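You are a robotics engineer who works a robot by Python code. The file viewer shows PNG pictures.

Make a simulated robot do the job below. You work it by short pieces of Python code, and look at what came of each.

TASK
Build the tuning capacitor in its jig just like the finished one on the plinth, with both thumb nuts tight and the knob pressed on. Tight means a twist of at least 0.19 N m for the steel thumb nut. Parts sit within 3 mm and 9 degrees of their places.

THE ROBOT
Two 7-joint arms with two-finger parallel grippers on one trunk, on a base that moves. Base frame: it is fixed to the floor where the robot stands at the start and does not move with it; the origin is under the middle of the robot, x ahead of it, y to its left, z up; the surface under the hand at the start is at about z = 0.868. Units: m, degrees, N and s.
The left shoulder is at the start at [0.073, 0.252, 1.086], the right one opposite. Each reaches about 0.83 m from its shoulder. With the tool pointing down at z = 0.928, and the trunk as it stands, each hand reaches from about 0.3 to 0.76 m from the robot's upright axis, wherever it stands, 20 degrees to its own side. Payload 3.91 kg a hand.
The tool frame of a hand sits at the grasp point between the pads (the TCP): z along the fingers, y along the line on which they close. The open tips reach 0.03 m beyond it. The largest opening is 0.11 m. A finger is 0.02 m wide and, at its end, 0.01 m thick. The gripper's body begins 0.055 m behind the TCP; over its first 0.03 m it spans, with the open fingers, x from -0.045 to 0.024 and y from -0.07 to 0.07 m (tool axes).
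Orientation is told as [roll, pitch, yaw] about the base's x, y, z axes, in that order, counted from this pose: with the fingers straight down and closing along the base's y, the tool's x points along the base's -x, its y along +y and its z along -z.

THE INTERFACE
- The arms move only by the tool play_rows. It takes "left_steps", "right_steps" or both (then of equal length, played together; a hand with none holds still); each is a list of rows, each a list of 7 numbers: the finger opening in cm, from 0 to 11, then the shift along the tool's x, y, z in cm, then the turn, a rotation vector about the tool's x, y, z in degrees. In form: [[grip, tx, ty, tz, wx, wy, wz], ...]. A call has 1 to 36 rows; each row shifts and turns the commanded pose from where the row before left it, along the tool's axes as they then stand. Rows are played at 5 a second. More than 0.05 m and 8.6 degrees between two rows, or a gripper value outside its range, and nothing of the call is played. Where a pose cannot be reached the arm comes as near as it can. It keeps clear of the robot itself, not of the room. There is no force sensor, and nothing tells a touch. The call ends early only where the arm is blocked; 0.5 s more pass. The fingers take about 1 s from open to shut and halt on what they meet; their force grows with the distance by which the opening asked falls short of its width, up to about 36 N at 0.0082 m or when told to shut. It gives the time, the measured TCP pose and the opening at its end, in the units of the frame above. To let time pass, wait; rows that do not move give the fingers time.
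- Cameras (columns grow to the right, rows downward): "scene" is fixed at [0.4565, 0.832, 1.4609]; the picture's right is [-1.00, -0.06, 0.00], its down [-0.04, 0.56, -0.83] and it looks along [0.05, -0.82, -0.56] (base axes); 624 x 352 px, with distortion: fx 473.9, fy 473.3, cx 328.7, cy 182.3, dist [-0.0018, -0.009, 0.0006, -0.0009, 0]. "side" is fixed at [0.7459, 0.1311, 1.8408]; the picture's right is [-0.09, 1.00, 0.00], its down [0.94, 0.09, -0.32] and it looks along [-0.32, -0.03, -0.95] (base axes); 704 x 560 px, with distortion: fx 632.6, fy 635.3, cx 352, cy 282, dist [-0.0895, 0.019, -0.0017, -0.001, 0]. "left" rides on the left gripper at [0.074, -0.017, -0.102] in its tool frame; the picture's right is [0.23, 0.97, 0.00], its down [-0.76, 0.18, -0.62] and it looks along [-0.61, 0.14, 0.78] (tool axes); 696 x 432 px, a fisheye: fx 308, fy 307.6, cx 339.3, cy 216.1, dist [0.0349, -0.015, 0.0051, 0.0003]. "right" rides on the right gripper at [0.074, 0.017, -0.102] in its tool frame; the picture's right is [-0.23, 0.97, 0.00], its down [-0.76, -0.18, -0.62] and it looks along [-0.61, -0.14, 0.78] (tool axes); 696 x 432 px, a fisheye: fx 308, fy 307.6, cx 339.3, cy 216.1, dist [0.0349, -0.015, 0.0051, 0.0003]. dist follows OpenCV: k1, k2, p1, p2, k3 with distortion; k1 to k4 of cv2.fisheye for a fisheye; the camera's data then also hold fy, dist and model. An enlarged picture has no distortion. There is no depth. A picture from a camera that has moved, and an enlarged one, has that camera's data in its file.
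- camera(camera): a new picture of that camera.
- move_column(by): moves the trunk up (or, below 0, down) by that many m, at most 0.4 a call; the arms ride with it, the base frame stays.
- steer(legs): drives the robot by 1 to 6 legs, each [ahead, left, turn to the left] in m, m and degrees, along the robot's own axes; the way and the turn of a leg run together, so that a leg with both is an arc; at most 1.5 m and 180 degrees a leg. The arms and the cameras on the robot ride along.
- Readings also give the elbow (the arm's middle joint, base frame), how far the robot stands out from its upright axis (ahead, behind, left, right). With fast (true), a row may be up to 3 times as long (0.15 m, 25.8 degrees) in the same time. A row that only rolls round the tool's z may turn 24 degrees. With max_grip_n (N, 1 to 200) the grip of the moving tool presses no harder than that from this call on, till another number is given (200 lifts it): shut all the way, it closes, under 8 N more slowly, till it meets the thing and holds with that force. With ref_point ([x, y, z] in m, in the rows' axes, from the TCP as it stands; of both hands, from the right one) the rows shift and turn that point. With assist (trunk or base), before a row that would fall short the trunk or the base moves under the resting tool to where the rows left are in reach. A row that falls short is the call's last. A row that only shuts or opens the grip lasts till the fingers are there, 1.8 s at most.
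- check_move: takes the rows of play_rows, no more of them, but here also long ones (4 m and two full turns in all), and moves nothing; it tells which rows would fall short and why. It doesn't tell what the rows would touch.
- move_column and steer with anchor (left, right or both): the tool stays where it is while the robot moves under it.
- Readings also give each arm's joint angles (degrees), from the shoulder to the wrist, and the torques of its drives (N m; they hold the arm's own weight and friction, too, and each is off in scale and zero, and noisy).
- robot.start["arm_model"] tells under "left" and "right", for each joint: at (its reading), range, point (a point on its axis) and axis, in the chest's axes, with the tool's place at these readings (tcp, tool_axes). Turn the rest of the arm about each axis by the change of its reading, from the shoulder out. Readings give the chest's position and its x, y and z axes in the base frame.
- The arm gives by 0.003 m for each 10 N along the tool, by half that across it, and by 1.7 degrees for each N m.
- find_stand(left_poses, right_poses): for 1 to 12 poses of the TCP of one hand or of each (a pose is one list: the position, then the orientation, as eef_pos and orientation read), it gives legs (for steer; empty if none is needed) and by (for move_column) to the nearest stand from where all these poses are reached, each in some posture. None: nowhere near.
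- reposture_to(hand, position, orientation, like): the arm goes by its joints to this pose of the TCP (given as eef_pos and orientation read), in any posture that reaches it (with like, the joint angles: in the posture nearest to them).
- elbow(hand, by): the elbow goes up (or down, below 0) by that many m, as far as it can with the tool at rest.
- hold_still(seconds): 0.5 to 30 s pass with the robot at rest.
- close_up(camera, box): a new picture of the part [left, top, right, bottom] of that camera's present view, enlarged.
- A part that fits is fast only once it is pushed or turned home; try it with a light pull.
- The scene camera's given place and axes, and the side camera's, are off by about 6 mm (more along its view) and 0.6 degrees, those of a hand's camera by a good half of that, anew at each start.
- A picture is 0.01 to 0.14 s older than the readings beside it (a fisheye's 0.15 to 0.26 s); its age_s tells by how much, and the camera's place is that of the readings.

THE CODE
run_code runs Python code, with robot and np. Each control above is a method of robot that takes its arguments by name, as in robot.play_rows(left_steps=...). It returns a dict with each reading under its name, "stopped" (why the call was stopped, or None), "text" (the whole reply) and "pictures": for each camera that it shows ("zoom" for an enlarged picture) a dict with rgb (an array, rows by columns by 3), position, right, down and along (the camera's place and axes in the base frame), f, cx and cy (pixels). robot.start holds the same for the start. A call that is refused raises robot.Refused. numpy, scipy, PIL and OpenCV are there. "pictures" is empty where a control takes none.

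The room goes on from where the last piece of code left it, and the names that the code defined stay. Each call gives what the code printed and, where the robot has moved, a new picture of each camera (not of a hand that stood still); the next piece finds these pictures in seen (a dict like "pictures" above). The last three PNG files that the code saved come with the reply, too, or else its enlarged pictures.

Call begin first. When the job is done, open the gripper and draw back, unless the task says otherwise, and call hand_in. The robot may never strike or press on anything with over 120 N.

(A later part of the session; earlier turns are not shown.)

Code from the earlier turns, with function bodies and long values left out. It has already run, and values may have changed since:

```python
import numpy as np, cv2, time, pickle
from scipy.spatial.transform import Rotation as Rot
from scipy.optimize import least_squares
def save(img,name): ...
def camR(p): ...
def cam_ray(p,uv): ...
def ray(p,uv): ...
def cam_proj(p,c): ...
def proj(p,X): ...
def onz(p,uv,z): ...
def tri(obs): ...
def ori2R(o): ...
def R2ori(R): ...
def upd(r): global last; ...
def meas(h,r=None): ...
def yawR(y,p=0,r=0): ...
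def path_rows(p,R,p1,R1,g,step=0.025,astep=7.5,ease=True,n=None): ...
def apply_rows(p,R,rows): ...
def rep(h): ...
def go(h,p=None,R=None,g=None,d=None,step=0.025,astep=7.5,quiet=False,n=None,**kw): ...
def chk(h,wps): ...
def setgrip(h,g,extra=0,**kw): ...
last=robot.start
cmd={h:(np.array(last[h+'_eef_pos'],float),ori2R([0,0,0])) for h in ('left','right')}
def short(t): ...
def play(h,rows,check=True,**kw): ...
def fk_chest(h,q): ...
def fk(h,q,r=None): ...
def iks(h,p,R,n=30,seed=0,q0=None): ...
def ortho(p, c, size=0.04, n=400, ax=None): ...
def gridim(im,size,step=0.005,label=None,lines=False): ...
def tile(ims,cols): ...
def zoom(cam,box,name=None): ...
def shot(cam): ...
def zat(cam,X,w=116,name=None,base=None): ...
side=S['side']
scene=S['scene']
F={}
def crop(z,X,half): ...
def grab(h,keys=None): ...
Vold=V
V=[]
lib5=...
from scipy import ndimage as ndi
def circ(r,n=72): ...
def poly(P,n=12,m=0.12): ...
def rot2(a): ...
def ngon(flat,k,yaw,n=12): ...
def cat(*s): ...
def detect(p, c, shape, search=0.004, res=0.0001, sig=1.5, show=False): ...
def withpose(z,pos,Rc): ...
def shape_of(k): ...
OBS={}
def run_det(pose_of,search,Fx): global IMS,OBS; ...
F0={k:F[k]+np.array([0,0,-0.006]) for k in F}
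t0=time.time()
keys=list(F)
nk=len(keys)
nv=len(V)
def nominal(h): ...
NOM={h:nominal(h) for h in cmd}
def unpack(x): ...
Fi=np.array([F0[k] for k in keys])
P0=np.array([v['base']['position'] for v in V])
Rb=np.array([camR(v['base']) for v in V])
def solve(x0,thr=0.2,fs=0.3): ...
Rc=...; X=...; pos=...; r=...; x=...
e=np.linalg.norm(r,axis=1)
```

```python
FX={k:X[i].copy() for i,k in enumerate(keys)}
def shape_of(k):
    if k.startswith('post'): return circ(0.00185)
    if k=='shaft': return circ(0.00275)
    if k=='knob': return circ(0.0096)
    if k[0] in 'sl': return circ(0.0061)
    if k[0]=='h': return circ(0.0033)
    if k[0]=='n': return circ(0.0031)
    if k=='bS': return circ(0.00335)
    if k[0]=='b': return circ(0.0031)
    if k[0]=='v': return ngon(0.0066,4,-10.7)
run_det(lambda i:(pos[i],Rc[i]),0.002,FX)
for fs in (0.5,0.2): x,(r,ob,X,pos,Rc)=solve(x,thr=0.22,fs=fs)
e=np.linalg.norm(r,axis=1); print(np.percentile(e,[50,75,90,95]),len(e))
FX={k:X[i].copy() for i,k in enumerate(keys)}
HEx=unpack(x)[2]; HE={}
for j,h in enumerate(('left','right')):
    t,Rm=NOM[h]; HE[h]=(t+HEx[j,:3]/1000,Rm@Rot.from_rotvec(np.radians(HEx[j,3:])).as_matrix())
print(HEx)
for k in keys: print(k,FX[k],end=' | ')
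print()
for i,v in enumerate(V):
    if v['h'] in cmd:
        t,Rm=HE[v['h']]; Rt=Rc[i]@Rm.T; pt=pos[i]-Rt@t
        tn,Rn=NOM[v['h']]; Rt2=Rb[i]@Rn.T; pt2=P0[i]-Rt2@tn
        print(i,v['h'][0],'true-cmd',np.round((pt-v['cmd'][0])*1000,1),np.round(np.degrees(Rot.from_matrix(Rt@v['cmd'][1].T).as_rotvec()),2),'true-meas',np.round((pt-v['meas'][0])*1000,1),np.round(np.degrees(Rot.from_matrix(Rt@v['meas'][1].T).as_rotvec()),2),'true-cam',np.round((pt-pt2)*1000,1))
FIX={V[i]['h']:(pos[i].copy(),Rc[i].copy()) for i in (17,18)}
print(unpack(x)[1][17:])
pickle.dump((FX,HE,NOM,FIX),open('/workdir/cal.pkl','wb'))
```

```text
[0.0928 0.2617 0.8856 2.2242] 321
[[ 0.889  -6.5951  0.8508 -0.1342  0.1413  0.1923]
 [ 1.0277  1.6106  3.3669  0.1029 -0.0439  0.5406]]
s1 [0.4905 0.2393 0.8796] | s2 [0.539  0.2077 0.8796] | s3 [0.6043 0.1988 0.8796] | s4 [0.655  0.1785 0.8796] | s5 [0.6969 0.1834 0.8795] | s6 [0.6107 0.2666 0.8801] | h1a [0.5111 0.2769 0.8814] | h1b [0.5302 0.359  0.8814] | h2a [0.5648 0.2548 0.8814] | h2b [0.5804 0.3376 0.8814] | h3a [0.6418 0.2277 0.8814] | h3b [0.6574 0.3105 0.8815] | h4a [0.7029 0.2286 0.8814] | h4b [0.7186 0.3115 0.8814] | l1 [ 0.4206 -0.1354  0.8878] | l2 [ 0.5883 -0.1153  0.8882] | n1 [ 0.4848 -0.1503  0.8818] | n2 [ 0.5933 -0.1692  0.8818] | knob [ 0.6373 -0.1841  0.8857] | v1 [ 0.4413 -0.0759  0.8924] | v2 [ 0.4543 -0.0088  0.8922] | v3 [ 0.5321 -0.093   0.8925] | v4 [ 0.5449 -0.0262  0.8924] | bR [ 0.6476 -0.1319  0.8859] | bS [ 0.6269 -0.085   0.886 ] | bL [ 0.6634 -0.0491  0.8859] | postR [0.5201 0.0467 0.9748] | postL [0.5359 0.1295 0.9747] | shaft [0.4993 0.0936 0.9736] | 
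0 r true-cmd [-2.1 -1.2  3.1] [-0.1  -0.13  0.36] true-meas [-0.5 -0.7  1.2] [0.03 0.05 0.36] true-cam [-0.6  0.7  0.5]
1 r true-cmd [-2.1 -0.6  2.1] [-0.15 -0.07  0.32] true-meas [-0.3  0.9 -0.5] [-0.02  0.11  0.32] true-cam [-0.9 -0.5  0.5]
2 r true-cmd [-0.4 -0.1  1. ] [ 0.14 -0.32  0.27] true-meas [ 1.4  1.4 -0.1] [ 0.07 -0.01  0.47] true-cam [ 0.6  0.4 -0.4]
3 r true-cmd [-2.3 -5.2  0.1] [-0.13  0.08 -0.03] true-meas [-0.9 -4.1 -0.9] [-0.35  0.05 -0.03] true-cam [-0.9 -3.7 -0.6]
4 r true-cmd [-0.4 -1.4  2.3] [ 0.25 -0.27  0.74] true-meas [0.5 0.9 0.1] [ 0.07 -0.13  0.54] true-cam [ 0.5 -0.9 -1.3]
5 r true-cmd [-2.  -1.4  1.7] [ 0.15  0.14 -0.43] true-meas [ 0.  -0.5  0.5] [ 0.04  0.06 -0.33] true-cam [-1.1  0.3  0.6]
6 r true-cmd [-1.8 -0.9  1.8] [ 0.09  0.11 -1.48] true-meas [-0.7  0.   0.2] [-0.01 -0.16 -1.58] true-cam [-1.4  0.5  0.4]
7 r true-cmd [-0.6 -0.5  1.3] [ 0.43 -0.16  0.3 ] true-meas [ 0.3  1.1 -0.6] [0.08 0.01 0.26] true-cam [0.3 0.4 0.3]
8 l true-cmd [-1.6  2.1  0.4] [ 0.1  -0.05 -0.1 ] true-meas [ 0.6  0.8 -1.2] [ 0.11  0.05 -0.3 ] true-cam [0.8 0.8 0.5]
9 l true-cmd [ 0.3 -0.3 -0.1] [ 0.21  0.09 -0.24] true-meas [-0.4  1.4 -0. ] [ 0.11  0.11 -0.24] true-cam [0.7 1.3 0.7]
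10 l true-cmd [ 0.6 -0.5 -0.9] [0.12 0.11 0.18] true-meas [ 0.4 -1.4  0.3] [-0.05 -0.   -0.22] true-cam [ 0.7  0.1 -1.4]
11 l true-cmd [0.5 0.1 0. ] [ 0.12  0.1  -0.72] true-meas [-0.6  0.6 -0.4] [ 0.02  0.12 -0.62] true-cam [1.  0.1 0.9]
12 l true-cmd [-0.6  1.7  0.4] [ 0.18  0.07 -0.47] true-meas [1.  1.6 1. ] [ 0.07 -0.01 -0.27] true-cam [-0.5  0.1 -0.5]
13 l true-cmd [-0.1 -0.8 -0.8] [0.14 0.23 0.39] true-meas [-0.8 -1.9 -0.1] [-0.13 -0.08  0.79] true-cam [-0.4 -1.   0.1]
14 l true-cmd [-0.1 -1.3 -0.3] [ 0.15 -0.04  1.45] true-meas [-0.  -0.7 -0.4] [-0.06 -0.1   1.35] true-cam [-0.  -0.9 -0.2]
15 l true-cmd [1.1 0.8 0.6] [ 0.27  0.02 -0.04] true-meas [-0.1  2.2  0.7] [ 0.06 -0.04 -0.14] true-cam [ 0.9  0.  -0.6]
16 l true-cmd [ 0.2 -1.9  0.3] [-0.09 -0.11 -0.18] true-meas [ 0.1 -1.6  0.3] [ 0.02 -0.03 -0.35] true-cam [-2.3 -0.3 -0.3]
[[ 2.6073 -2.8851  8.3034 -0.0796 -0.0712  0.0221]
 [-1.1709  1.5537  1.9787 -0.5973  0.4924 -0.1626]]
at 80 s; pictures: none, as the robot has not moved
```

```python
def solve(x0,thr=0.2,sched=(5,5,2,2,1,1,.5,.5,.3,.3,.3,.25,.25,.25)):
    ob=[(i,keys.index(k),d) for (i,k),(d,sc) in OBS.items() if sc>thr]
    oi=np.array([o[0] for o in ob]); ok=np.array([o[1] for o in ob]); od=np.array([o[2] for o in ob])
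    e1=np.cross(od,[0,1,0]); e1/=np.linalg.norm(e1,axis=1,keepdims=True); e2=np.cross(od,e1)
    def f(x,w=None):
        Fx,P,HE=unpack(x); X=Fi+Fx/1000; pos=P0+P[:,:3]/1000; Rc=Rb@Rot.from_rotvec(np.radians(P[:,3:])).as_matrix()
        c=np.einsum('nji,nj->ni',Rc[oi],X[ok]-pos[oi]); r=np.c_[(c*e1).sum(1),(c*e2).sum(1)]*1000
        if w is None: return r,ob,X,pos,Rc
        out=[(r*w[:,None]/0.15).ravel()]
        for i,v in enumerate(V):
            if v['h'] in cmd:
                he=HE[0 if v['h']=='left' else 1]; t,Rm=NOM[v['h']]; t=t+he[:3]/1000; Rm=Rm@Rot.from_rotvec(np.radians(he[3:])).as_matrix()
                pt,Rt=v['meas']; Rtool=Rc[i]@Rm.T; ptool=pos[i]-Rtool@t
                out.append((ptool-pt)*1000/0.8); out.append(np.degrees(Rot.from_matrix(Rt.T@Rtool).as_rotvec())/0.12)
                tn,Rn=NOM[v['h']]; out.append((ptool-(P0[i]-Rb[i]@Rn.T@tn))*1000/0.8)
            else: out.append(P[i]/np.array([8,8,8,1,1,1]))
        out.append((HE/np.array([3,3,3,.4,.4,.4])).ravel()); out.append(Fx.ravel()/50)
        return np.concatenate(out)
    x=x0.copy()
    for fs in sched:
        r=f(x)[0]; w=1/np.sqrt(1+(np.linalg.norm(r,axis=1)/fs)**2); f0=f(x,w)
        J=np.array([(f(x+1e-4*np.eye(len(x))[j],w)-f0)/1e-4 for j in range(len(x))]).T
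        x=x-np.linalg.lstsq(J,f0,rcond=None)[0]
    return x,f(x)
def report():
    global FX,HE,FIX
    e=np.linalg.norm(r,axis=1); print(np.percentile(e,[50,75,90,95]),len(e))
    FX={k:X[i].copy() for i,k in enumerate(keys)}
    HEx=unpack(x)[2]; HE={}
    for j,h in enumerate(('left','right')):
        t,Rm=NOM[h]; HE[h]=(t+HEx[j,:3]/1000,Rm@Rot.from_rotvec(np.radians(HEx[j,3:])).as_matrix())
    print(HEx)
    for k in keys: print(k,FX[k],end=' | ')
    print()
    for i,v in enumerate(V):
        if v['h'] in cmd:
            t,Rm=HE[v['h']]; Rt=Rc[i]@Rm.T; pt=pos[i]-Rt@t
            tn,Rn=NOM[v['h']]; Rt2=Rb[i]@Rn.T; pt2=P0[i]-Rt2@tn
            print(i,v['h'][0],'true-cmd',np.round((pt-v['cmd'][0])*1000,1),np.round(np.degrees(Rot.from_matrix(Rt@v['cmd'][1].T).as_rotvec()),2),'true-meas',np.round((pt-v['meas'][0])*1000,1),np.round(np.degrees(Rot.from_matrix(Rt@v['meas'][1].T).as_rotvec()),2),'true-cam',np.round((pt-pt2)*1000,1))
    FIX={V[i]['h']:(pos[i].copy(),Rc[i].copy()) for i in (17,18)}
    print(unpack(x)[1][17:])
    pickle.dump((FX,HE,NOM,FIX),open('/workdir/cal.pkl','wb'))
x,(r,ob,X,pos,Rc)=solve(np.zeros_like(x),0.22)
FX={k:X[i].copy() for i,k in enumerate(keys)}
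run_det(lambda i:(pos[i],Rc[i]),0.003,FX)
x,(r,ob,X,pos,Rc)=solve(x,0.22); report()
```

```text
[0.1012 0.1924 0.4161 0.5247] 322
[[ 0.442  -6.6383 -2.2088 -0.1829  0.2266  0.2116]
 [ 0.5227  1.4559  0.2849  0.2418  0.2278  0.1753]]
s1 [0.4907 0.2393 0.8834] | s2 [0.5392 0.208  0.8834] | s3 [0.6044 0.1993 0.8834] | s4 [0.655  0.1792 0.8834] | s5 [0.6968 0.1841 0.8833] | s6 [0.6104 0.2669 0.8839] | h1a [0.5111 0.2769 0.8852] | h1b [0.53   0.3587 0.8854] | h2a [0.5648 0.255  0.8853] | h2b [0.5802 0.3376 0.8853] | h3a [0.6416 0.2282 0.8853] | h3b [0.657  0.3108 0.8854] | h4a [0.7026 0.2293 0.8853] | h4b [0.718  0.3119 0.8854] | l1 [ 0.4219 -0.1349  0.8906] | l2 [ 0.5893 -0.1144  0.891 ] | n1 [ 0.4861 -0.1495  0.8847] | n2 [ 0.5944 -0.1681  0.8848] | knob [ 0.6384 -0.1828  0.889 ] | v1 [ 0.4425 -0.0753  0.8955] | v2 [ 0.4553 -0.0083  0.8955] | v3 [ 0.5331 -0.0922  0.8956] | v4 [ 0.5457 -0.0254  0.8956] | bR [ 0.6484 -0.1306  0.8891] | bS [ 0.6276 -0.0839  0.8892] | bL [ 0.664  -0.0479  0.8893] | postR [0.5207 0.0471 0.978 ] | postL [0.5362 0.1298 0.9781] | shaft [0.4999 0.0939 0.977 ] | 
0 r true-cmd [-1.6 -1.2  3. ] [-0.05 -0.27  0.06] true-meas [-0.  -0.7  1.1] [ 0.09 -0.09  0.06] true-cam [-0.1  0.7  0.4]
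1 r true-cmd [-1.6 -0.4  2. ] [-0.15 -0.2   0.04] true-meas [ 0.2  1.1 -0.6] [-0.02 -0.02  0.04] true-cam [-0.4 -0.2  0.4]
2 r true-cmd [-0.5 -0.7  1.4] [ 0.1  -0.22  0.59] true-meas [1.3 0.8 0.3] [0.04 0.09 0.79] true-cam [ 0.5 -0.2 -0. ]
3 r true-cmd [-2.5 -5.   0.1] [-0.17 -0.02 -0.34] true-meas [-1.1 -3.9 -0.9] [-0.39 -0.05 -0.34] true-cam [-1.1 -3.5 -0.7]
4 r true-cmd [-0.5 -0.7  2.6] [ 0.26 -0.24  0.54] true-meas [0.4 1.6 0.4] [ 0.08 -0.11  0.34] true-cam [ 0.4 -0.2 -1. ]
5 r true-cmd [-1.9 -1.5  1.7] [ 0.2   0.   -0.74] true-meas [ 0.1 -0.6  0.5] [ 0.09 -0.08 -0.64] true-cam [-0.9  0.1  0.6]
6 r true-cmd [-1.5 -1.1  1.8] [ 0.21 -0.05 -1.79] true-meas [-0.4 -0.2  0.2] [ 0.11 -0.31 -1.89] true-cam [-1.1  0.3  0.4]
7 r true-cmd [-1.1  0.2  0.7] [-0.08  0.6   1.57] true-meas [-0.2  1.8 -1.2] [-0.44  0.76  1.53] true-cam [-0.2  1.1 -0.3]
8 l true-cmd [-2.   2.   0.4] [ 0.11 -0.05  0.02] true-meas [ 0.2  0.7 -1.2] [ 0.13  0.05 -0.18] true-cam [0.4 0.7 0.5]
9 l true-cmd [-0.3 -0.2  0.1] [ 0.23  0.1  -0.12] true-meas [-1.   1.5  0.2] [ 0.14  0.12 -0.12] true-cam [0.2 1.3 1. ]
10 l true-cmd [ 0.4 -0.7  0.1] [ 0.23  0.18 -0.59] true-meas [ 0.2 -1.6  1.3] [ 0.07  0.07 -0.99] true-cam [ 0.5 -0.2 -0.4]
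11 l true-cmd [ 0.4  0.  -0. ] [ 0.08  0.01 -0.68] true-meas [-0.7  0.5 -0.4] [-0.02  0.03 -0.58] true-cam [ 0.8 -0.   0.8]
12 l true-cmd [-0.   1.7  0.5] [ 0.17  0.01 -0.36] true-meas [1.6 1.6 1.1] [ 0.06 -0.07 -0.16] true-cam [ 0.1  0.1 -0.4]
13 l true-cmd [ 0.1 -0.7 -1. ] [0.13 0.18 0.5 ] true-meas [-0.6 -1.8 -0.3] [-0.14 -0.13  0.9 ] true-cam [-0.2 -0.9 -0.1]
14 l true-cmd [-0.1 -1.  -0.5] [ 0.14 -0.04  1.56] true-meas [-0.  -0.4 -0.6] [-0.07 -0.11  1.46] true-cam [-0.  -0.6 -0.5]
15 l true-cmd [1.3 1.2 0.3] [0.26 0.03 0.06] true-meas [0.1 2.6 0.4] [ 0.05 -0.03 -0.04] true-cam [ 1.1  0.5 -0.9]
16 l true-cmd [ 1.3 -1.9  0.2] [-0.06 -0.11 -0.1 ] true-meas [ 1.2 -1.6  0.2] [ 0.05 -0.03 -0.26] true-cam [-1.2 -0.3 -0.4]
[[ 1.7293 -2.5363  9.7882 -0.1296 -0.0918 -0.1496]
 [-2.9226 -1.0574  5.3196 -0.6969  0.3355 -0.2057]]
at 80 s; pictures: none, as the robot has not moved
```

```python
F={k:FX[k].copy() for k in keys}
nold=len(V)
def settle(s=0.6): return upd(robot.hold_still(seconds=s))
def camnow(h):
    p,R=meas(h); t,Rm=HE[h]; return p+R@t,R@Rm
FINGER_MASK={'right':[np.array([(215,178),(245,210),(212,305),(115,305)]),np.array([(440,128),(475,128),(590,245),(485,265)])],
             'left':[np.array([(215,125),(248,128),(200,255),(120,240)]),np.array([(438,175),(475,172),(560,300),(480,300)])]}
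def visible(h,b,X,maxang=55):
    u,w=proj(b,X)[0]; c=(X-b['position'])@camR(b)
    if not(30<u<666 and 15<w<(270 if h=='right' else 245+0.1*(u-200)) and c[2]/np.linalg.norm(c)>np.cos(np.radians(maxang))): return False
    return all(cv2.pointPolygonTest(m.astype(np.int32),(float(u),float(w)),True)<-10 for m in FINGER_MASK[h])
def grab2(h,n=9):
    settle(); b=shot(h); ks=[k for k in keys if visible(h,b,F[k])]
    pref=[k for k in ks if k in('postL','postR')]; rest=[k for k in ks if k not in pref]
    sel=list(pref)
    while len(sel)<n and rest:
        k=max(rest,key=lambda k:(min([np.linalg.norm(F[k]-F[s]) for s in sel]) if sel else 1)/np.linalg.norm(F[k]-b['position'])**2); sel.append(k); rest.remove(k)
    v=grab(h,sel); v['good']=True
r=upd(robot.reposture_to(hand='right',position=[0.48,-0.15,1.17],orientation=[0,0,-10],like=last['right_joint angles'])); cmd['right']=(np.array([0.48,-0.15,1.17]),yawR(-10))
for p,R in [((0.53,-0.06,1.0),yawR(-10)),((0.50,-0.05,1.03),yawR(-70)),((0.53,0.09,1.05),yawR(-100)),((0.53,0.07,1.05),yawR(-55,0,15)),((0.54,0.09,1.04),yawR(-10)),((0.55,0.10,1.05),yawR(30)),((0.56,0.07,1.06),yawR(-10,-25)),((0.50,0.07,1.06),yawR(-10,12,-12))]:
    go('right',p,R); grab2('right')
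go('right',(0.48,-0.15,1.17),yawR(-10))
```

```text
right pos [ 0.5311 -0.0595  1.0002] ori [-0.1  0.  -9.8] err mm [1.1 0.5 0.2] w 0.1098 t 83.1
19 right 9 14.9s
right pos [ 0.4999 -0.0504  1.0304] ori [  0.   -0.2 -69.9] err mm [-0.1 -0.4  0.4] w 0.1098 t 86.0
20 right 9 15.3s
right pos [0.5295 0.0902 1.0487] ori [ -0.3  -0.3 -99.9] err mm [-0.5  0.2 -1.3] w 0.1098 t 88.7
21 right 9 15.4s
right pos [0.53   0.0703 1.0492] ori [ 14.7  -0.2 -54.9] err mm [ 0.   0.3 -0.8] w 0.1098 t 91.3
22 right 9 17.9s
right pos [0.541  0.0907 1.0401] ori [-0.1  0.  -9.9] err mm [1.  0.7 0.1] w 0.1098 t 94.1
23 right 9 17.7s
right pos [0.5501 0.0997 1.0497] ori [ 0.1  0.1 30.1] err mm [ 0.1 -0.3 -0.3] w 0.1098 t 96.6
24 right 9 16.5s
right pos [0.5594 0.0692 1.0606] ori [  0.1 -24.9 -10. ] err mm [-0.6 -0.8  0.6] w 0.1098 t 99.5
25 right 9 18.5s
right pos [0.5012 0.0697 1.0598] ori [-11.9  12.1  -9.7] err mm [ 1.2 -0.3 -0.2] w 0.1098 t 102.1
26 right 9 18.0s
right pos [ 0.4796 -0.1523  1.1695] ori [ 0.1  0.  -9.9] err mm [-0.4 -2.3 -0.5] w 0.1098 t 105.4
at 105 s; pictures: scene, right, side, 730_zoom.png, 731_zoom.png, 732_zoom.png
```

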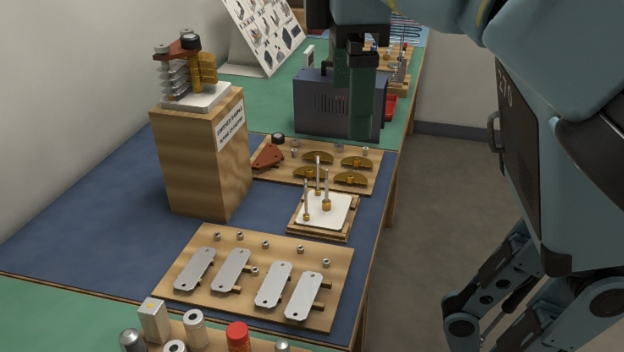

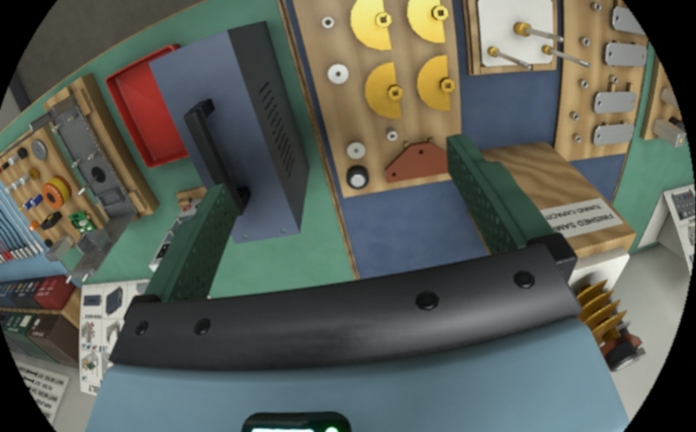

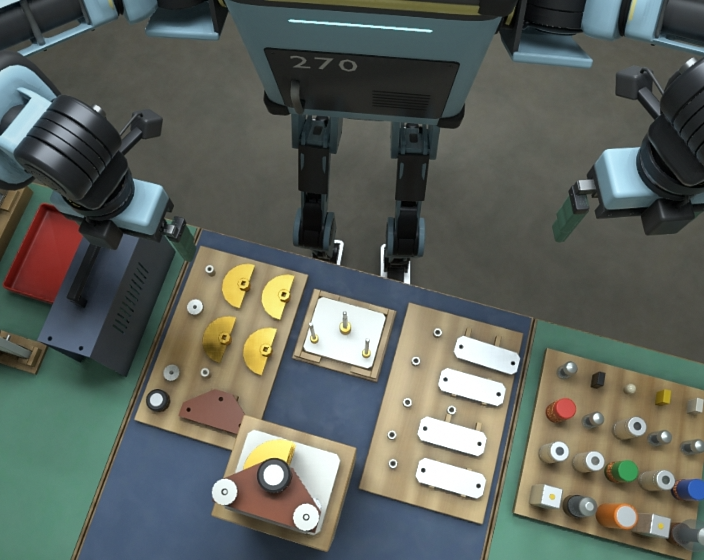

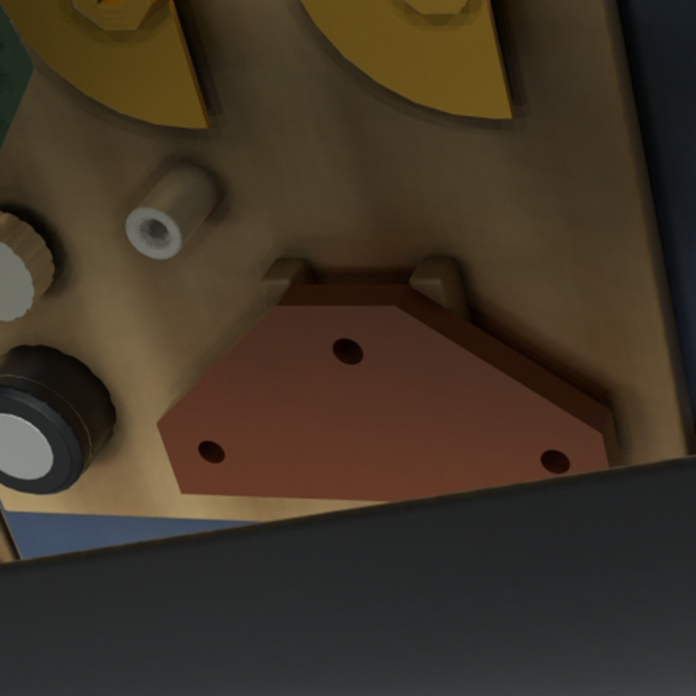

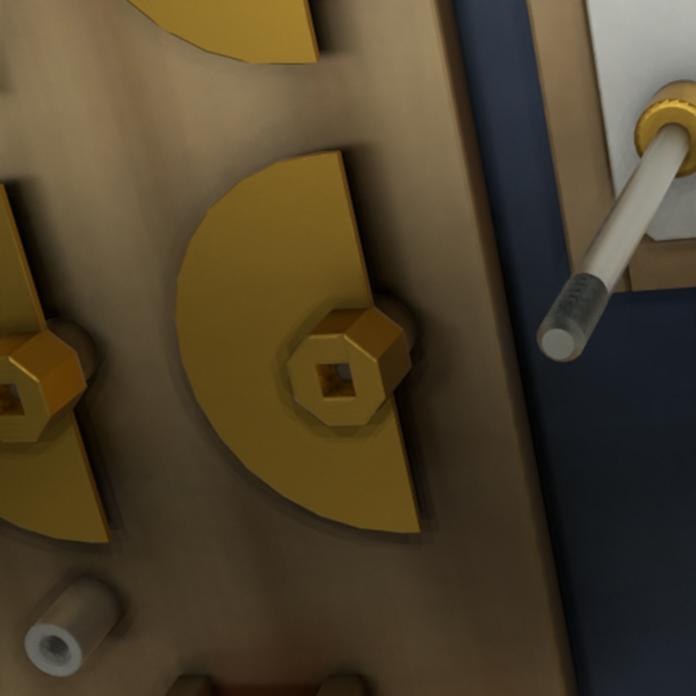

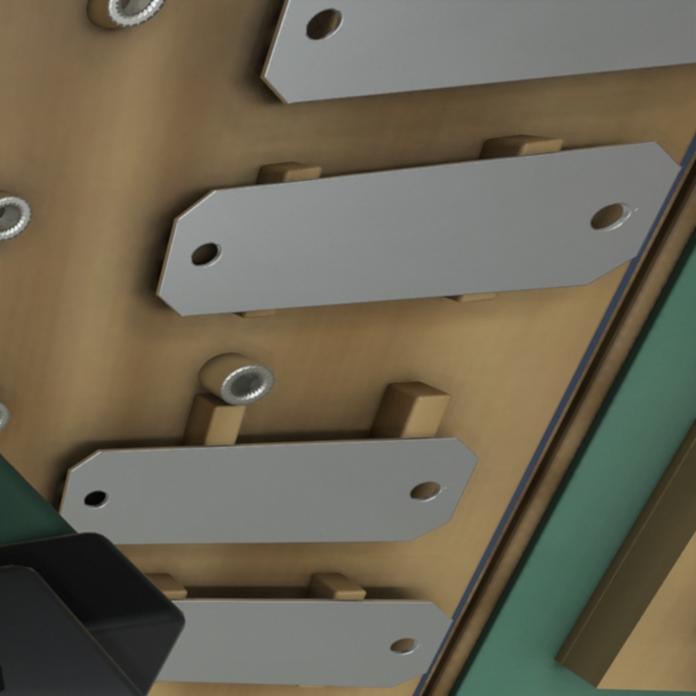

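```python
go('left',(0.56,0.28,1.10),yawR(0))
for p,R in [((0.58,0.26,1.0),yawR(-10)),((0.60,0.28,1.02),yawR(80)),((0.53,0.10,1.06),yawR(80)),((0.53,0.11,1.06),yawR(40,0,-15)),((0.53,0.09,1.04),yawR(-10)),((0.53,0.06,1.05),yawR(-35)),((0.56,0.13,1.06),yawR(-10,-25)),((0.50,0.11,1.06),yawR(0,12,12))]:
    go('left',p,R); grab2('left')
go('left',(0.46,0.38,1.27),yawR(10))
pickle.dump((V,Vold,F),open('/workdir/V.pkl','wb'))
posold,Rcold=pos.copy(),Rc.copy()
nv=len(V); P0=np.array([v['base']['position'] for v in V]); Rb=np.array([camR(v['base']) for v in V])
def pose0(i):
    if i<nold: return posold[i],Rcold[i]
    p,R=V[i]['meas']; t,Rm=HE[V[i]['h']]; return p+R@t,R@Rm
run_det(pose0,0.004,FX)
def solve(x0,thr=0.2,sched=(2,2,1,1,.5,.5,.3,.3,.3,.25,.25,.25)):
    ob=[(i,keys.index(k),d) for (i,k),(d,sc) in OBS.items() if sc>thr]
    oi=np.array([o[0] for o in ob]); ok=np.array([o[1] for o in ob]); od=np.array([o[2] for o in ob])
    e1=np.cross(od,[0,1,0]); e1/=np.linalg.norm(e1,axis=1,keepdims=True); e2=np.cross(od,e1)
    def f(x,w=None):
        Fx,P,HE=unpack(x); X=Fi+Fx/1000; pos=P0+P[:,:3]/1000; Rc=Rb@Rot.from_rotvec(np.radians(P[:,3:])).as_matrix()
        c=np.einsum('nji,nj->ni',Rc[oi],X[ok]-pos[oi]); r=np.c_[(c*e1).sum(1),(c*e2).sum(1)]*1000
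        if w is None: return r,ob,X,pos,Rc
        out=[(r*w[:,None]/0.15).ravel()]
        for i,v in enumerate(V):
            if v.get('good'):
                he=HE[0 if v['h']=='left' else 1]; t,Rm=NOM[v['h']]; t=t+he[:3]/1000; Rm=Rm@Rot.from_rotvec(np.radians(he[3:])).as_matrix()
                pt,Rt=v['meas']; Rtool=Rc[i]@Rm.T; ptool=pos[i]-Rtool@t
                out.append((ptool-pt)*1000/0.7); out.append(np.degrees(Rot.from_matrix(Rt.T@Rtool).as_rotvec())/0.12)
                out.append((ptool-v['cmd'][0])*1000/0.5)
            else: out.append(P[i]/np.array([8,8,8,2,2,2]))
        out.append((HE/np.array([3,3,3,.4,.4,.4])).ravel()); out.append(Fx.ravel()/50)
        return np.concatenate(out)
    x=x0.copy(); I=np.eye(len(x))
    for fs in sched:
        r=f(x)[0]; w=1/np.sqrt(1+(np.linalg.norm(r,axis=1)/fs)**2); f0=f(x,w)
        J=np.array([(f(x+1e-4*I[j],w)-f0)/1e-4 for j in range(len(x))]).T
        x=x-np.linalg.lstsq(J,f0,rcond=None)[0]
    return x,f(x)
x,(r,ob,X,pos,Rc)=solve(np.zeros(3*nk+6*nv+12),0.22,(8,8,4,2,1,.5,.5,.3,.3,.3,.25,.25,.25))
import io,contextlib
buf=io.StringIO()
with contextlib.redirect_stdout(buf): report()
L=buf.getvalue().split('\n'); print('\n'.join(L[:4]+L[4+17:4+33]))
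```

```text
left pos [0.5599 0.2822 1.0988] ori [0.3 0.1 0.1] err mm [-0.1  2.2 -1.2] w 0.11 t 108.1
left pos [0.5792 0.2605 0.9995] ori [  0.    0.1 -10.1] err mm [-0.8  0.5 -0.5] w 0.11 t 109.9
27 left 9 18.4s
left pos [0.5993 0.2815 1.0208] ori [ 0.1  0.2 80.1] err mm [-0.7  1.5  0.8] w 0.11 t 113.6
28 left 9 17.6s
left pos [0.5292 0.0989 1.0593] ori [ 0.2  0.1 79.9] err mm [-0.8 -1.1 -0.7] w 0.11 t 116.7
29 left 9 17.3s
left pos [0.5299 0.1099 1.0606] ori [-15.2  -0.2  40. ] err mm [-0.1 -0.1  0.6] w 0.11 t 119.3
30 left 9 16.3s
left pos [0.5295 0.0906 1.0406] ori [  0.1  -0.1 -10.1] err mm [-0.5  0.6  0.6] w 0.11 t 122.1
31 left 9 15.6s
left pos [0.5288 0.0604 1.0506] ori [  0.2   0.1 -35.2] err mm [-1.2  0.4  0.6] w 0.11 t 124.3
32 left 9 16.8s
left pos [0.5603 0.1309 1.0609] ori [  0.1 -25.  -10.1] err mm [0.3 0.9 0.9] w 0.11 t 126.7
33 left 9 16.9s
left pos [0.4995 0.1098 1.0601] ori [11.9 12.   0.1] err mm [-0.5 -0.2  0.1] w 0.11 t 129.3
34 left 9 18.3s
left pos [0.4578 0.379  1.2726] ori [ 0.1 -0.1  9.8] err mm [-2.2 -1.   2.6] w 0.11 t 133.5
[0.0712 0.1453 0.3414 0.5124] 457
[[ 0.3785 -6.1959 -0.3727 -0.0895  0.0701  0.2288]
 [ 0.472   2.1302  2.0487  0.2039  0.2599  0.0577]]
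s1 [0.4907 0.2393 0.8815] | s2 [0.5392 0.208  0.8817] | s3 [0.6042 0.1994 0.8816] | s4 [0.6547 0.1793 0.8816] | s5 [0.6964 0.1842 0.8815] | s6 [0.6101 0.267  0.8815] | h1a [0.5111 0.2769 0.8833] | h1b [0.5299 0.3587 0.8831] | h2a [0.5647 0.2551 0.8833] | h2b [0.58   0.3376 0.8831] | h3a [0.6414 0.2283 0.8833] | h3b [0.6567 0.3107 0.8832] | h4a [0.7022 0.2294 0.8834] | h4b [0.7177 0.3119 0.8832] | l1 [ 0.4223 -0.1343  0.8899] | l2 [ 0.5893 -0.1138  0.8899] | n1 [ 0.4863 -0.1488  0.884 ] | n2 [ 0.5944 -0.1673  0.8841] | knob [ 0.6384 -0.1818  0.8881] | v1 [ 0.4428 -0.0749  0.8946] | v2 [ 0.4555 -0.0082  0.894 ] | v3 [ 0.5332 -0.0917  0.8946] | v4 [ 0.5458 -0.025   0.8943] | bR [ 0.6484 -0.1298  0.8882] | bS [ 0.6276 -0.0832  0.8882] | bL [ 0.6638 -0.0473  0.8881] | postR [0.5208 0.0476 0.9765] | postL [0.5363 0.1302 0.9765] | shaft [0.5    0.0943 0.9753] | 
19 r true-cmd [0.4 0.1 0.3] [-0.12  0.01  0.18] true-meas [-0.7 -0.1 -0.4] [-0.02 -0.01 -0.02] true-cam [ 0.3 -0.5  0.3]
20 r true-cmd [-0.4  0.3  0.4] [-0.24 -0.03  0.24] true-meas [-0.5  0.5 -0.2] [-0.05  0.03  0.04] true-cam [-0.1 -0.4 -0.5]
21 r true-cmd [ 0.1  0.6 -0.8] [-0.12  0.26  0.11] true-meas [0.5 0.7 0.4] [ 0.12 -0.08 -0.09] true-cam [ 0.5  0.6 -0.8]
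22 r true-cmd [ 0.7 -0.  -0.2] [-0.26  0.1  -0.03] true-meas [ 0.8 -0.2  0.5] [-0.06 -0.    0.08] true-cam [ 0.6 -0.3 -1.2]
23 r true-cmd [ 0.1 -0.4  0.5] [-0.11  0.09 -0.  ] true-meas [-1.  -1.3  0.3] [-0.01  0.07 -0.  ] true-cam [-0.9  0.2 -0.3]
24 r true-cmd [ 0.1 -0.3 -0.3] [-0.07  0.14  0.11] true-meas [ 0.1  0.3 -0.3] [ 0.03 -0.03  0.01] true-cam [-1.3 -0.   0.1]
25 r true-cmd [ 0.2 -0.1  0.4] [ 0.08 -0.05  0.05] true-meas [ 0.7  0.6 -0.3] [-0.   -0.03  0.01] true-cam [-0.   0.4 -1.3]
26 r true-cmd [ 0.7  0.1 -0.1] [0.17 0.02 0.26] true-meas [-0.6  0.4  0. ] [ 0.05 -0.06 -0.02] true-cam [-1.   0.8 -0.8]
27 l true-cmd [-0.   0.2 -0.4] [-0.01  0.09 -0.11] true-meas [ 0.9 -0.5 -0.1] [-0.01  0.09 -0.01] true-cam [0.9 0.1 0.7]
28 l true-cmd [-0.6  0.5  0.7] [-0.19  0.12 -0.04] true-meas [ 0.2 -0.8  0.1] [-0.02 -0.01  0.06] true-cam [ 0.8 -0.2 -0.5]
29 l true-cmd [-0.1 -0.1  0.4] [-0.13  0.14 -0.12] true-meas [-0.5  0.5 -0.7] [-0.05  0.03 -0.02] true-cam [ 0.2 -1.1  0.5]
30 l true-cmd [-0.2  0.3 -0.1] [ 0.04 -0.19  0.12] true-meas [-0.1  0.1 -0.8] [0.13 0.02 0.02] true-cam [ 1.  -0.1  0.1]
31 l true-cmd [-0.3 -0.2  0.5] [ 0.01 -0.14 -0.07] true-meas [ 0.3 -0.7 -0.3] [ 0.03 -0.04 -0.07] true-cam [0.8 0.3 0.8]
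32 l true-cmd [-1.1 -0.2  0. ] [ 0.1  -0.01 -0.16] true-meas [ 0.1 -0.7 -0.5] [-0.12  0.02 -0.06] true-cam [-0.2 -0.   0.1]
33 l true-cmd [-0.   0.3  0.1] [ 0.19 -0.1   0.03] true-meas [-0.  -0.5 -0.8] [ 0.01 -0.07  0.14] true-cam [ 0.1  1.3 -0.3]
34 l true-cmd [-0.1 -0.1  0.1] [-0.15 -0.03  0.03] true-meas [0.5 0.2 0.2] [-0.05  0.07  0.01] true-cam [0.1 0.4 0.2]
at 133 s; pictures: scene, side, 847_zoom.png, 848_zoom.png, 849_zoom.png
```

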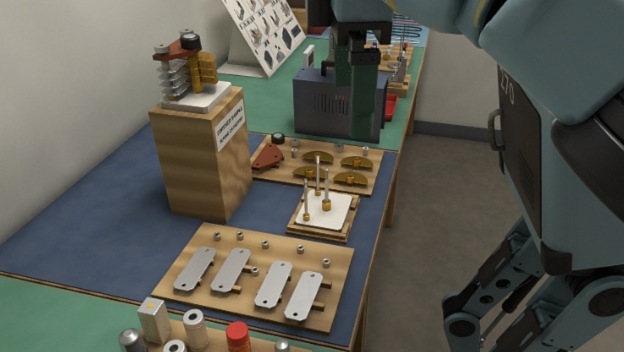

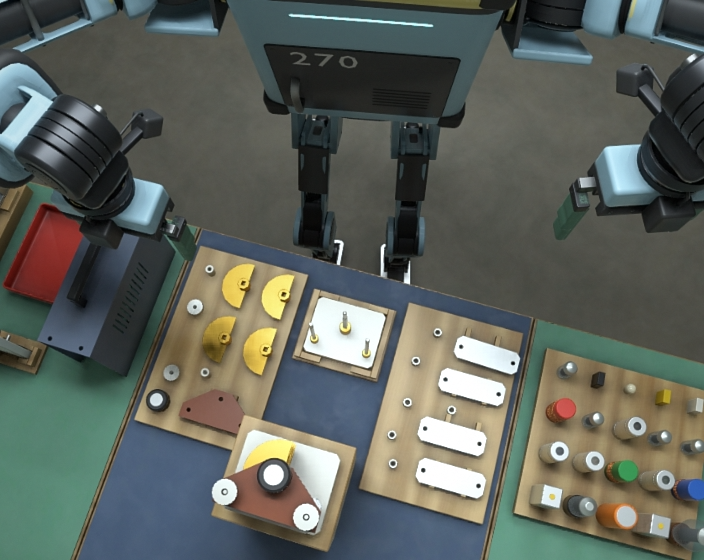

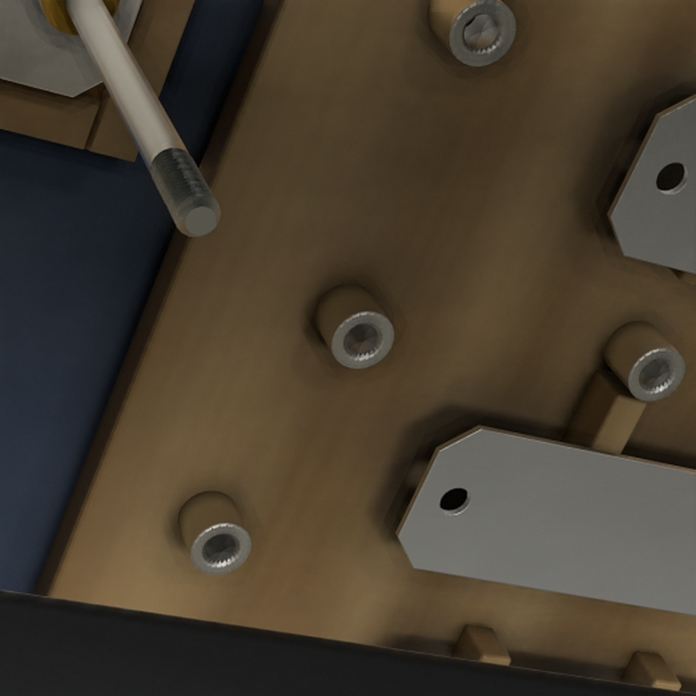

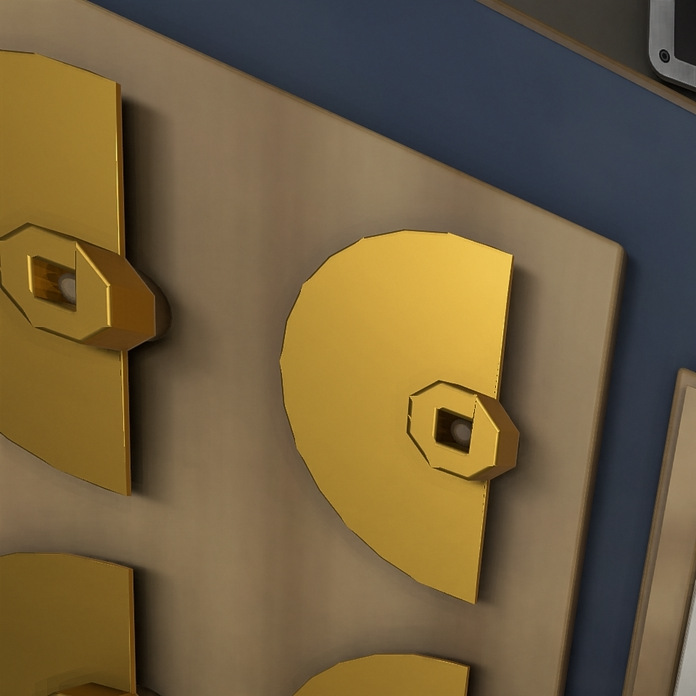

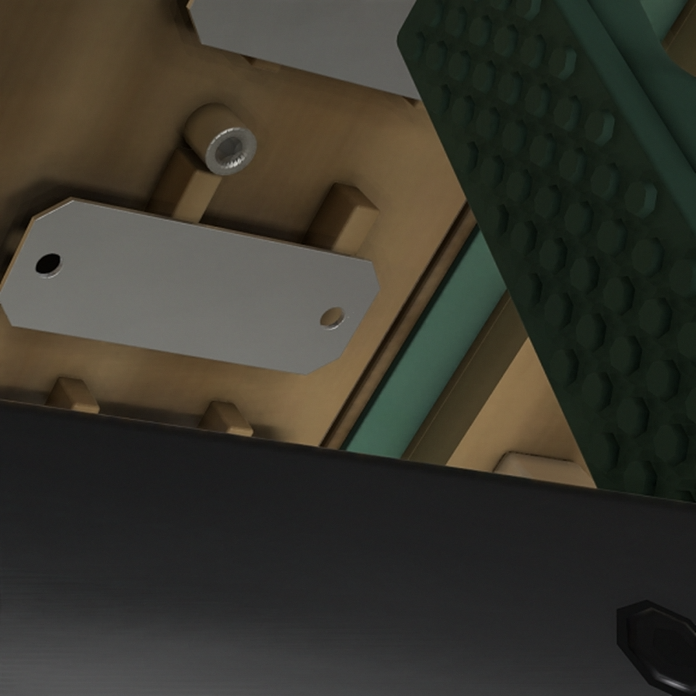

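```python
F={k:FX[k].copy() for k in keys}
def toolcam(h,z): # picture with pose in tool frame
    t,Rm=HE[h]; return withpose(z,t,Rm)
def fixcam(z,cam): return withpose(z,*FIX[cam])
ims=[]
for h in ('left','right'):
    b=toolcam(h,shot(h))
    for s in (-1,1):
        c=np.array([0,s*0.055,0.01]); z=toolcam(h,zat(h,c,150,base=b))
        ims.append(gridim(ortho(z,c,0.06,480,((1,0,0),(0,0,1))),0.06,0.005,label='%s %d (centre z=+10mm)'%(h,s),lines=True).astype(float)**0.7*255**0.3)
save(tile([i.astype(np.uint8) for i in ims],2),'a.png')
u=F['postL']-F['postR']; u[2]=0; ey=u/np.linalg.norm(u); ex=np.array([ey[1],-ey[0],0]); JY=np.degrees(np.arctan2(ex[1],ex[0])); print('jig yaw',JY)
sideb=fixcam(side,'side'); sceneb=fixcam(scene,'scene')
ims=[]
for nm,c in [('plate',(F['h2a']+F['h2b'])/2),('vane',F['v4']-[0,0,0.0125]),('bridge',(F['bR']+F['bL'])/2),('jig',(F['postR']+F['postL'])/2-[0,0,0.0815])]:
    z=fixcam(zat('side',c,117,base=sideb),'side')
    ims.append(gridim(ortho(z,c,0.12,600,(ey,ex)),0.12,0.01,label=nm,lines=True))
save(tile(ims,2),'b.png')
mid=(F['postR']+F['postL'])/2; print('shaft in jig',(F['shaft']-mid)@ex,(F['shaft']-mid)@ey)
for n in '1234':
    d=F['h%sb'%n]-F['h%sa'%n]; print(n,np.linalg.norm(d),-np.degrees(np.arctan2(d[0],d[1])))
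d=F['bL']-F['bR']; print(np.linalg.norm(d),-np.degrees(np.arctan2(d[0],d[1])),(F['bS']-(F['bL']+F['bR'])/2)@ex,(F['bS']-(F['bL']+F['bR'])/2)@ey)
```

```text
jig yaw -10.600569458792117
shaft in jig -0.029048126694193342 4.371138766404455e-05
1 0.08393471858332778 -12.962582113468937
2 0.08390212011305674 -10.526748479877536
3 0.08385748622884456 -10.483741121849837
4 0.08397055866858764 -10.616651112184778
0.08398795977248008 -10.594376536529456 -0.029006969034090065 -1.3560205352446757e-05
at 133 s; pictures: a.png, b.png
```

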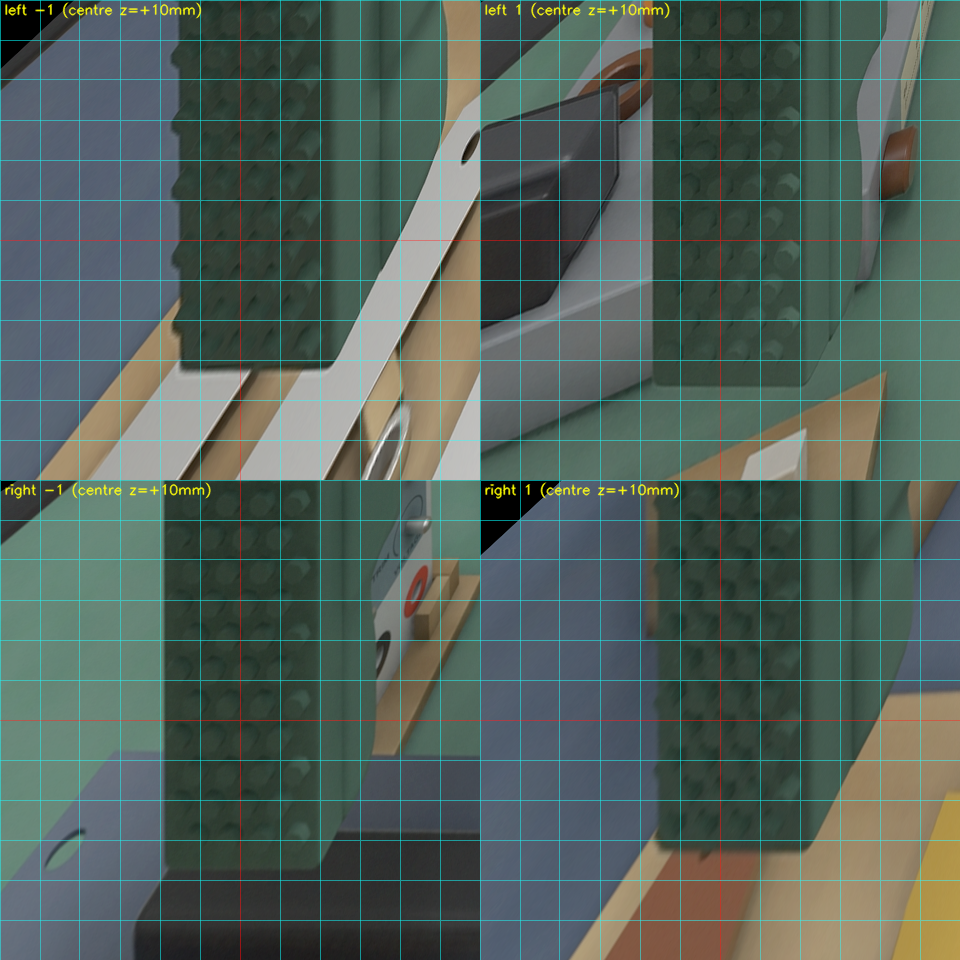

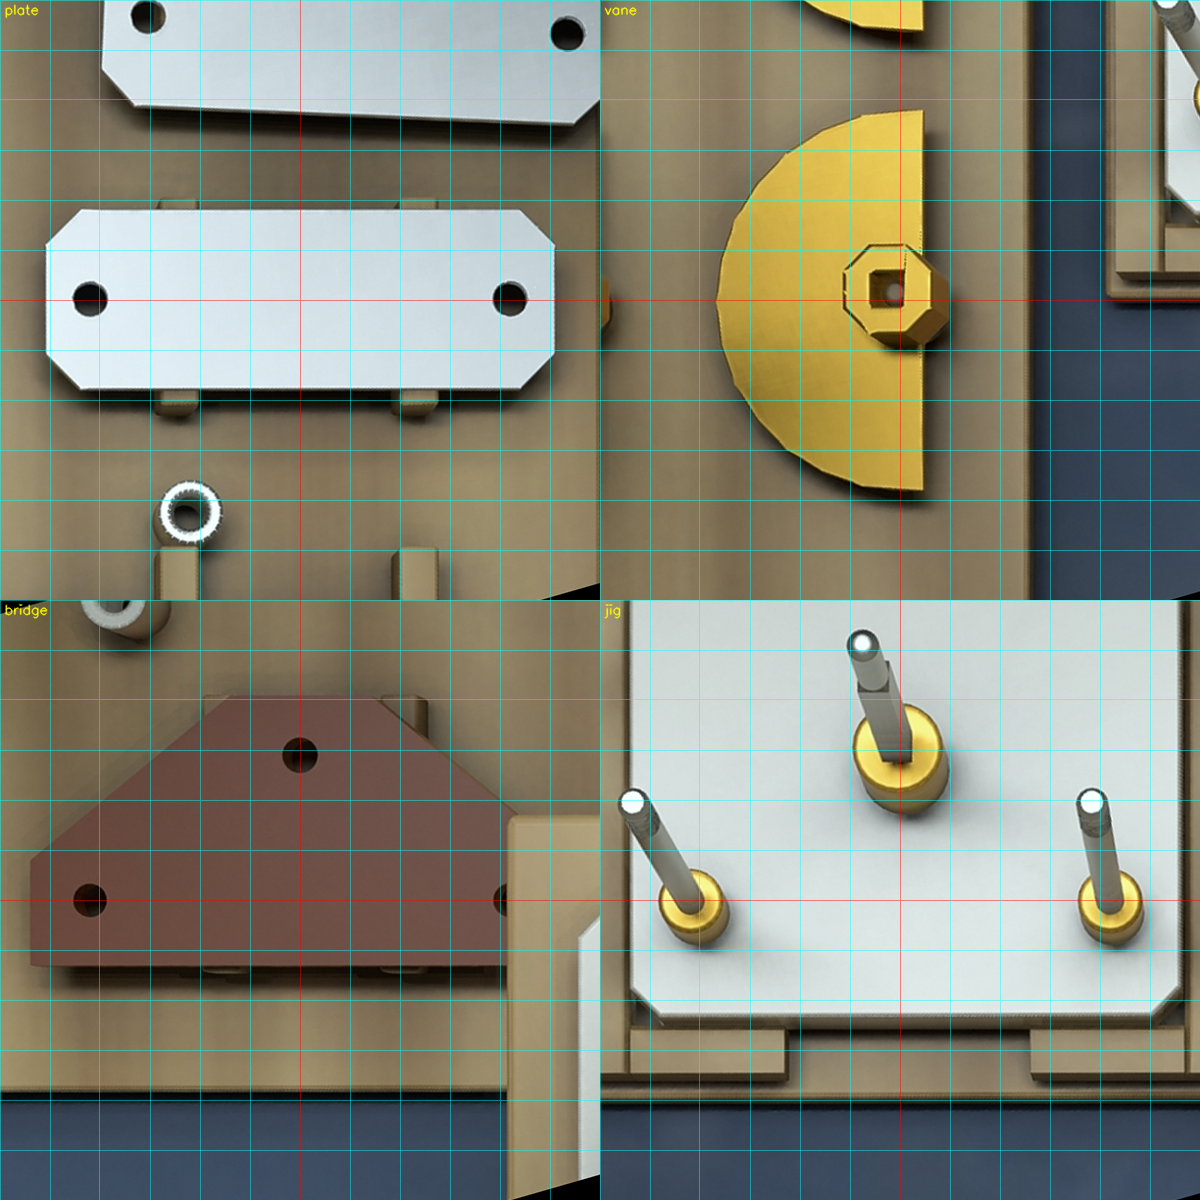

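```python
lib6 = r'''
def toolpose(h): return cmd[h][0].copy(), meas(h)[1]
def wcam(h,z):
    if h in FIX: return withpose(z,*FIX[h])
    p,R=toolpose(h); t,Rm=HE[h]; return withpose(z,p+R@t,R@Rm)
BASE={'left':shot('left'),'right':shot('right'),'side':side,'scene':scene}
def zw(h,X,w=116):
    return wcam(h,zat(h,X,w,base=wcam(h,BASE[h])))
def look(h,items,search=0.003,name='a.png',wait=True,extra=()):
    if wait: settle()
    out={}; ims=[]
    for k,(X,sh) in items.items():
        z=zw(h,X,116 if h in cmd else 104); Y,sc,im=detect(z,np.array(X,float),sh,search,show=True); out[k]=Y
        print('  %s off mm (ex,ey) %.2f %.2f score %.2f'%(k,(Y-X)@ex*1000,(Y-X)@ey*1000,sc))
        im=cv2.resize(im,(260,260),interpolation=cv2.INTER_CUBIC); cv2.putText(im,k,(3,14),0,0.5,(255,255,0),1); ims.append(im)
    if name: save(tile(ims+list(extra),min(5,len(ims)+len(extra))),name)
    return out
def feat(*ks): return {k:(F[k],shape_of(k)) for k in ks}
def t2w(h,q): p,R=toolpose(h); return p+R@np.array(q,float)
def w2t(h,X): p,R=toolpose(h); return R.T@(np.array(X)-p)
def yawof(a,b): d=b-a; return -np.degrees(np.arctan2(d[0],d[1]))
def J(a,b,z): return np.array([mid[0],mid[1],0])+a*ex+b*ey+np.array([0,0,z])
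'''
open('/workdir/lib6.py','w').write(lib6); exec(lib6)
c=(F['h2a']+F['h2b'])/2; yw=yawof(F['h2a'],F['h2b'])
go('left',(c[0],c[1],1.03),yawR(yw))
go('left',(c[0],c[1],0.93),step=0.02)
o=look('left',feat('h2a','h2b','s2'))
```

```text
left pos [0.5713 0.2943 1.0312] ori [  0.    0.2 -10.3] err mm [-1.  -2.   1.2] w 0.11 t 136.7
left pos [0.5713 0.2951 0.9307] ori [  0.    0.1 -10.3] err mm [-1.  -1.2  0.7] w 0.11 t 138.6
  h2a off mm (ex,ey) -0.36 1.11 score 0.58
  h2b off mm (ex,ey) 0.24 1.16 score 0.54
  s2 off mm (ex,ey) 0.34 0.96 score 0.35
at 139 s; pictures: scene, left, side, a.png
```

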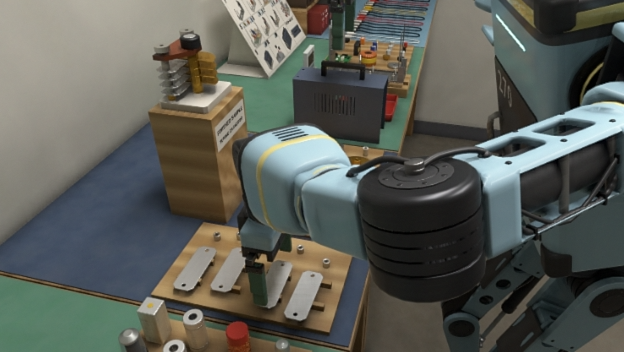

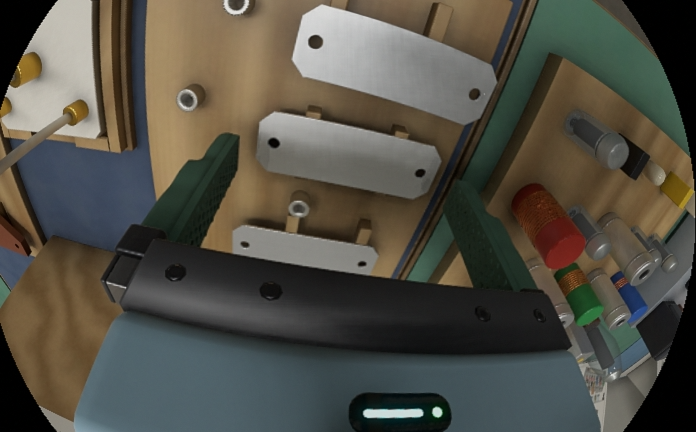

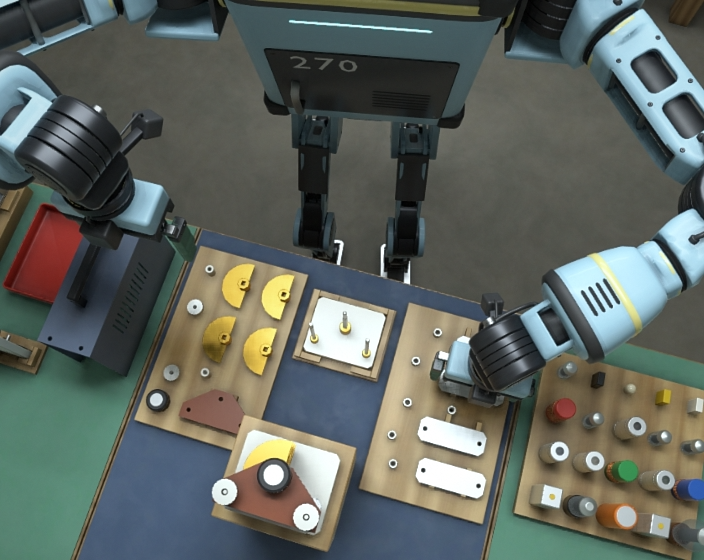

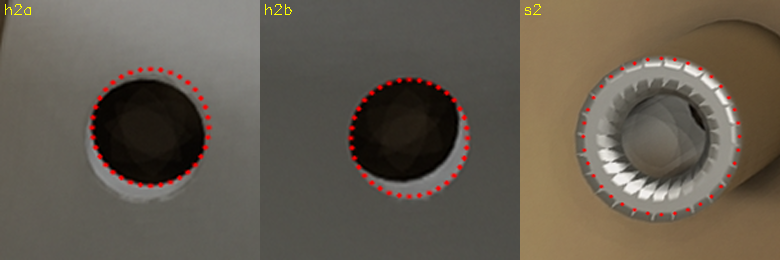

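```python
lib7 = r'''
def hole(r,t):
    def mk(cam,X):
        o=t*(cam[:2]-X[:2])/(cam[2]-X[2]+t); P,N=circ(r,72); Q=P+o; m=np.linalg.norm(Q,axis=1)<r-1e-4
        return np.vstack([P,Q[m]]),np.vstack([N,N[m]])
    return mk
_shape_of=shape_of
def shape2(k):
    if k[0]=='h': return hole(0.0034,0.0015)
    return _shape_of(k)
def feat(*ks): return {k:(F[k],shape2(k)) for k in ks}
def look(h,items,search=0.003,name='a.png',wait=True,extra=()):
    if wait: settle()
    out={}; ims=[]
    for k,(X,sh) in items.items():
        X=np.array(X,float); z=zw(h,X,116 if h in cmd else 104)
        if callable(sh): sh=sh(z['position'],X)
        Y,sc,im=detect(z,X,sh,search,show=True); out[k]=Y
        print('  %s off mm (ex,ey) %.2f %.2f score %.2f'%(k,(Y-X)@ex*1000,(Y-X)@ey*1000,sc))
        im=cv2.resize(im,(260,260),interpolation=cv2.INTER_CUBIC); cv2.putText(im,k,(3,14),0,0.5,(255,255,0),1); ims.append(im)
    if name: save(tile(ims+list(extra),min(5,len(ims)+len(extra))),name)
    return out
'''
open('/workdir/lib7.py','w').write(lib7); exec(lib7)
o=look('left',feat('h2a','h2b'),wait=False)
cc=(o['h2a']+o['h2b'])/2
go('left',(cc[0],cc[1],0.92),step=0.01)
o=look('left',feat('h2a','h2b'),name='b.png'); print([w2t('left',v)*1000 for v in o.values()])
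```

```text
h2a off mm (ex,ey) 0.29 0.96 score 0.63
  h2b off mm (ex,ey) 0.22 1.13 score 0.61
left pos [0.5733 0.2968 0.9208] ori [  0.    0.2 -10.3] err mm [ 0.5 -0.5  0.8] w 0.11 t 139.9
  h2a off mm (ex,ey) 0.12 0.54 score 0.64
  h2b off mm (ex,ey) -0.00 0.60 score 0.61
[array([  0.2457, -42.4475,  36.7194]), array([ 0.0296, 41.5062, 36.8753])]
at 140 s; pictures: scene, left, side, a.png, b.png
```

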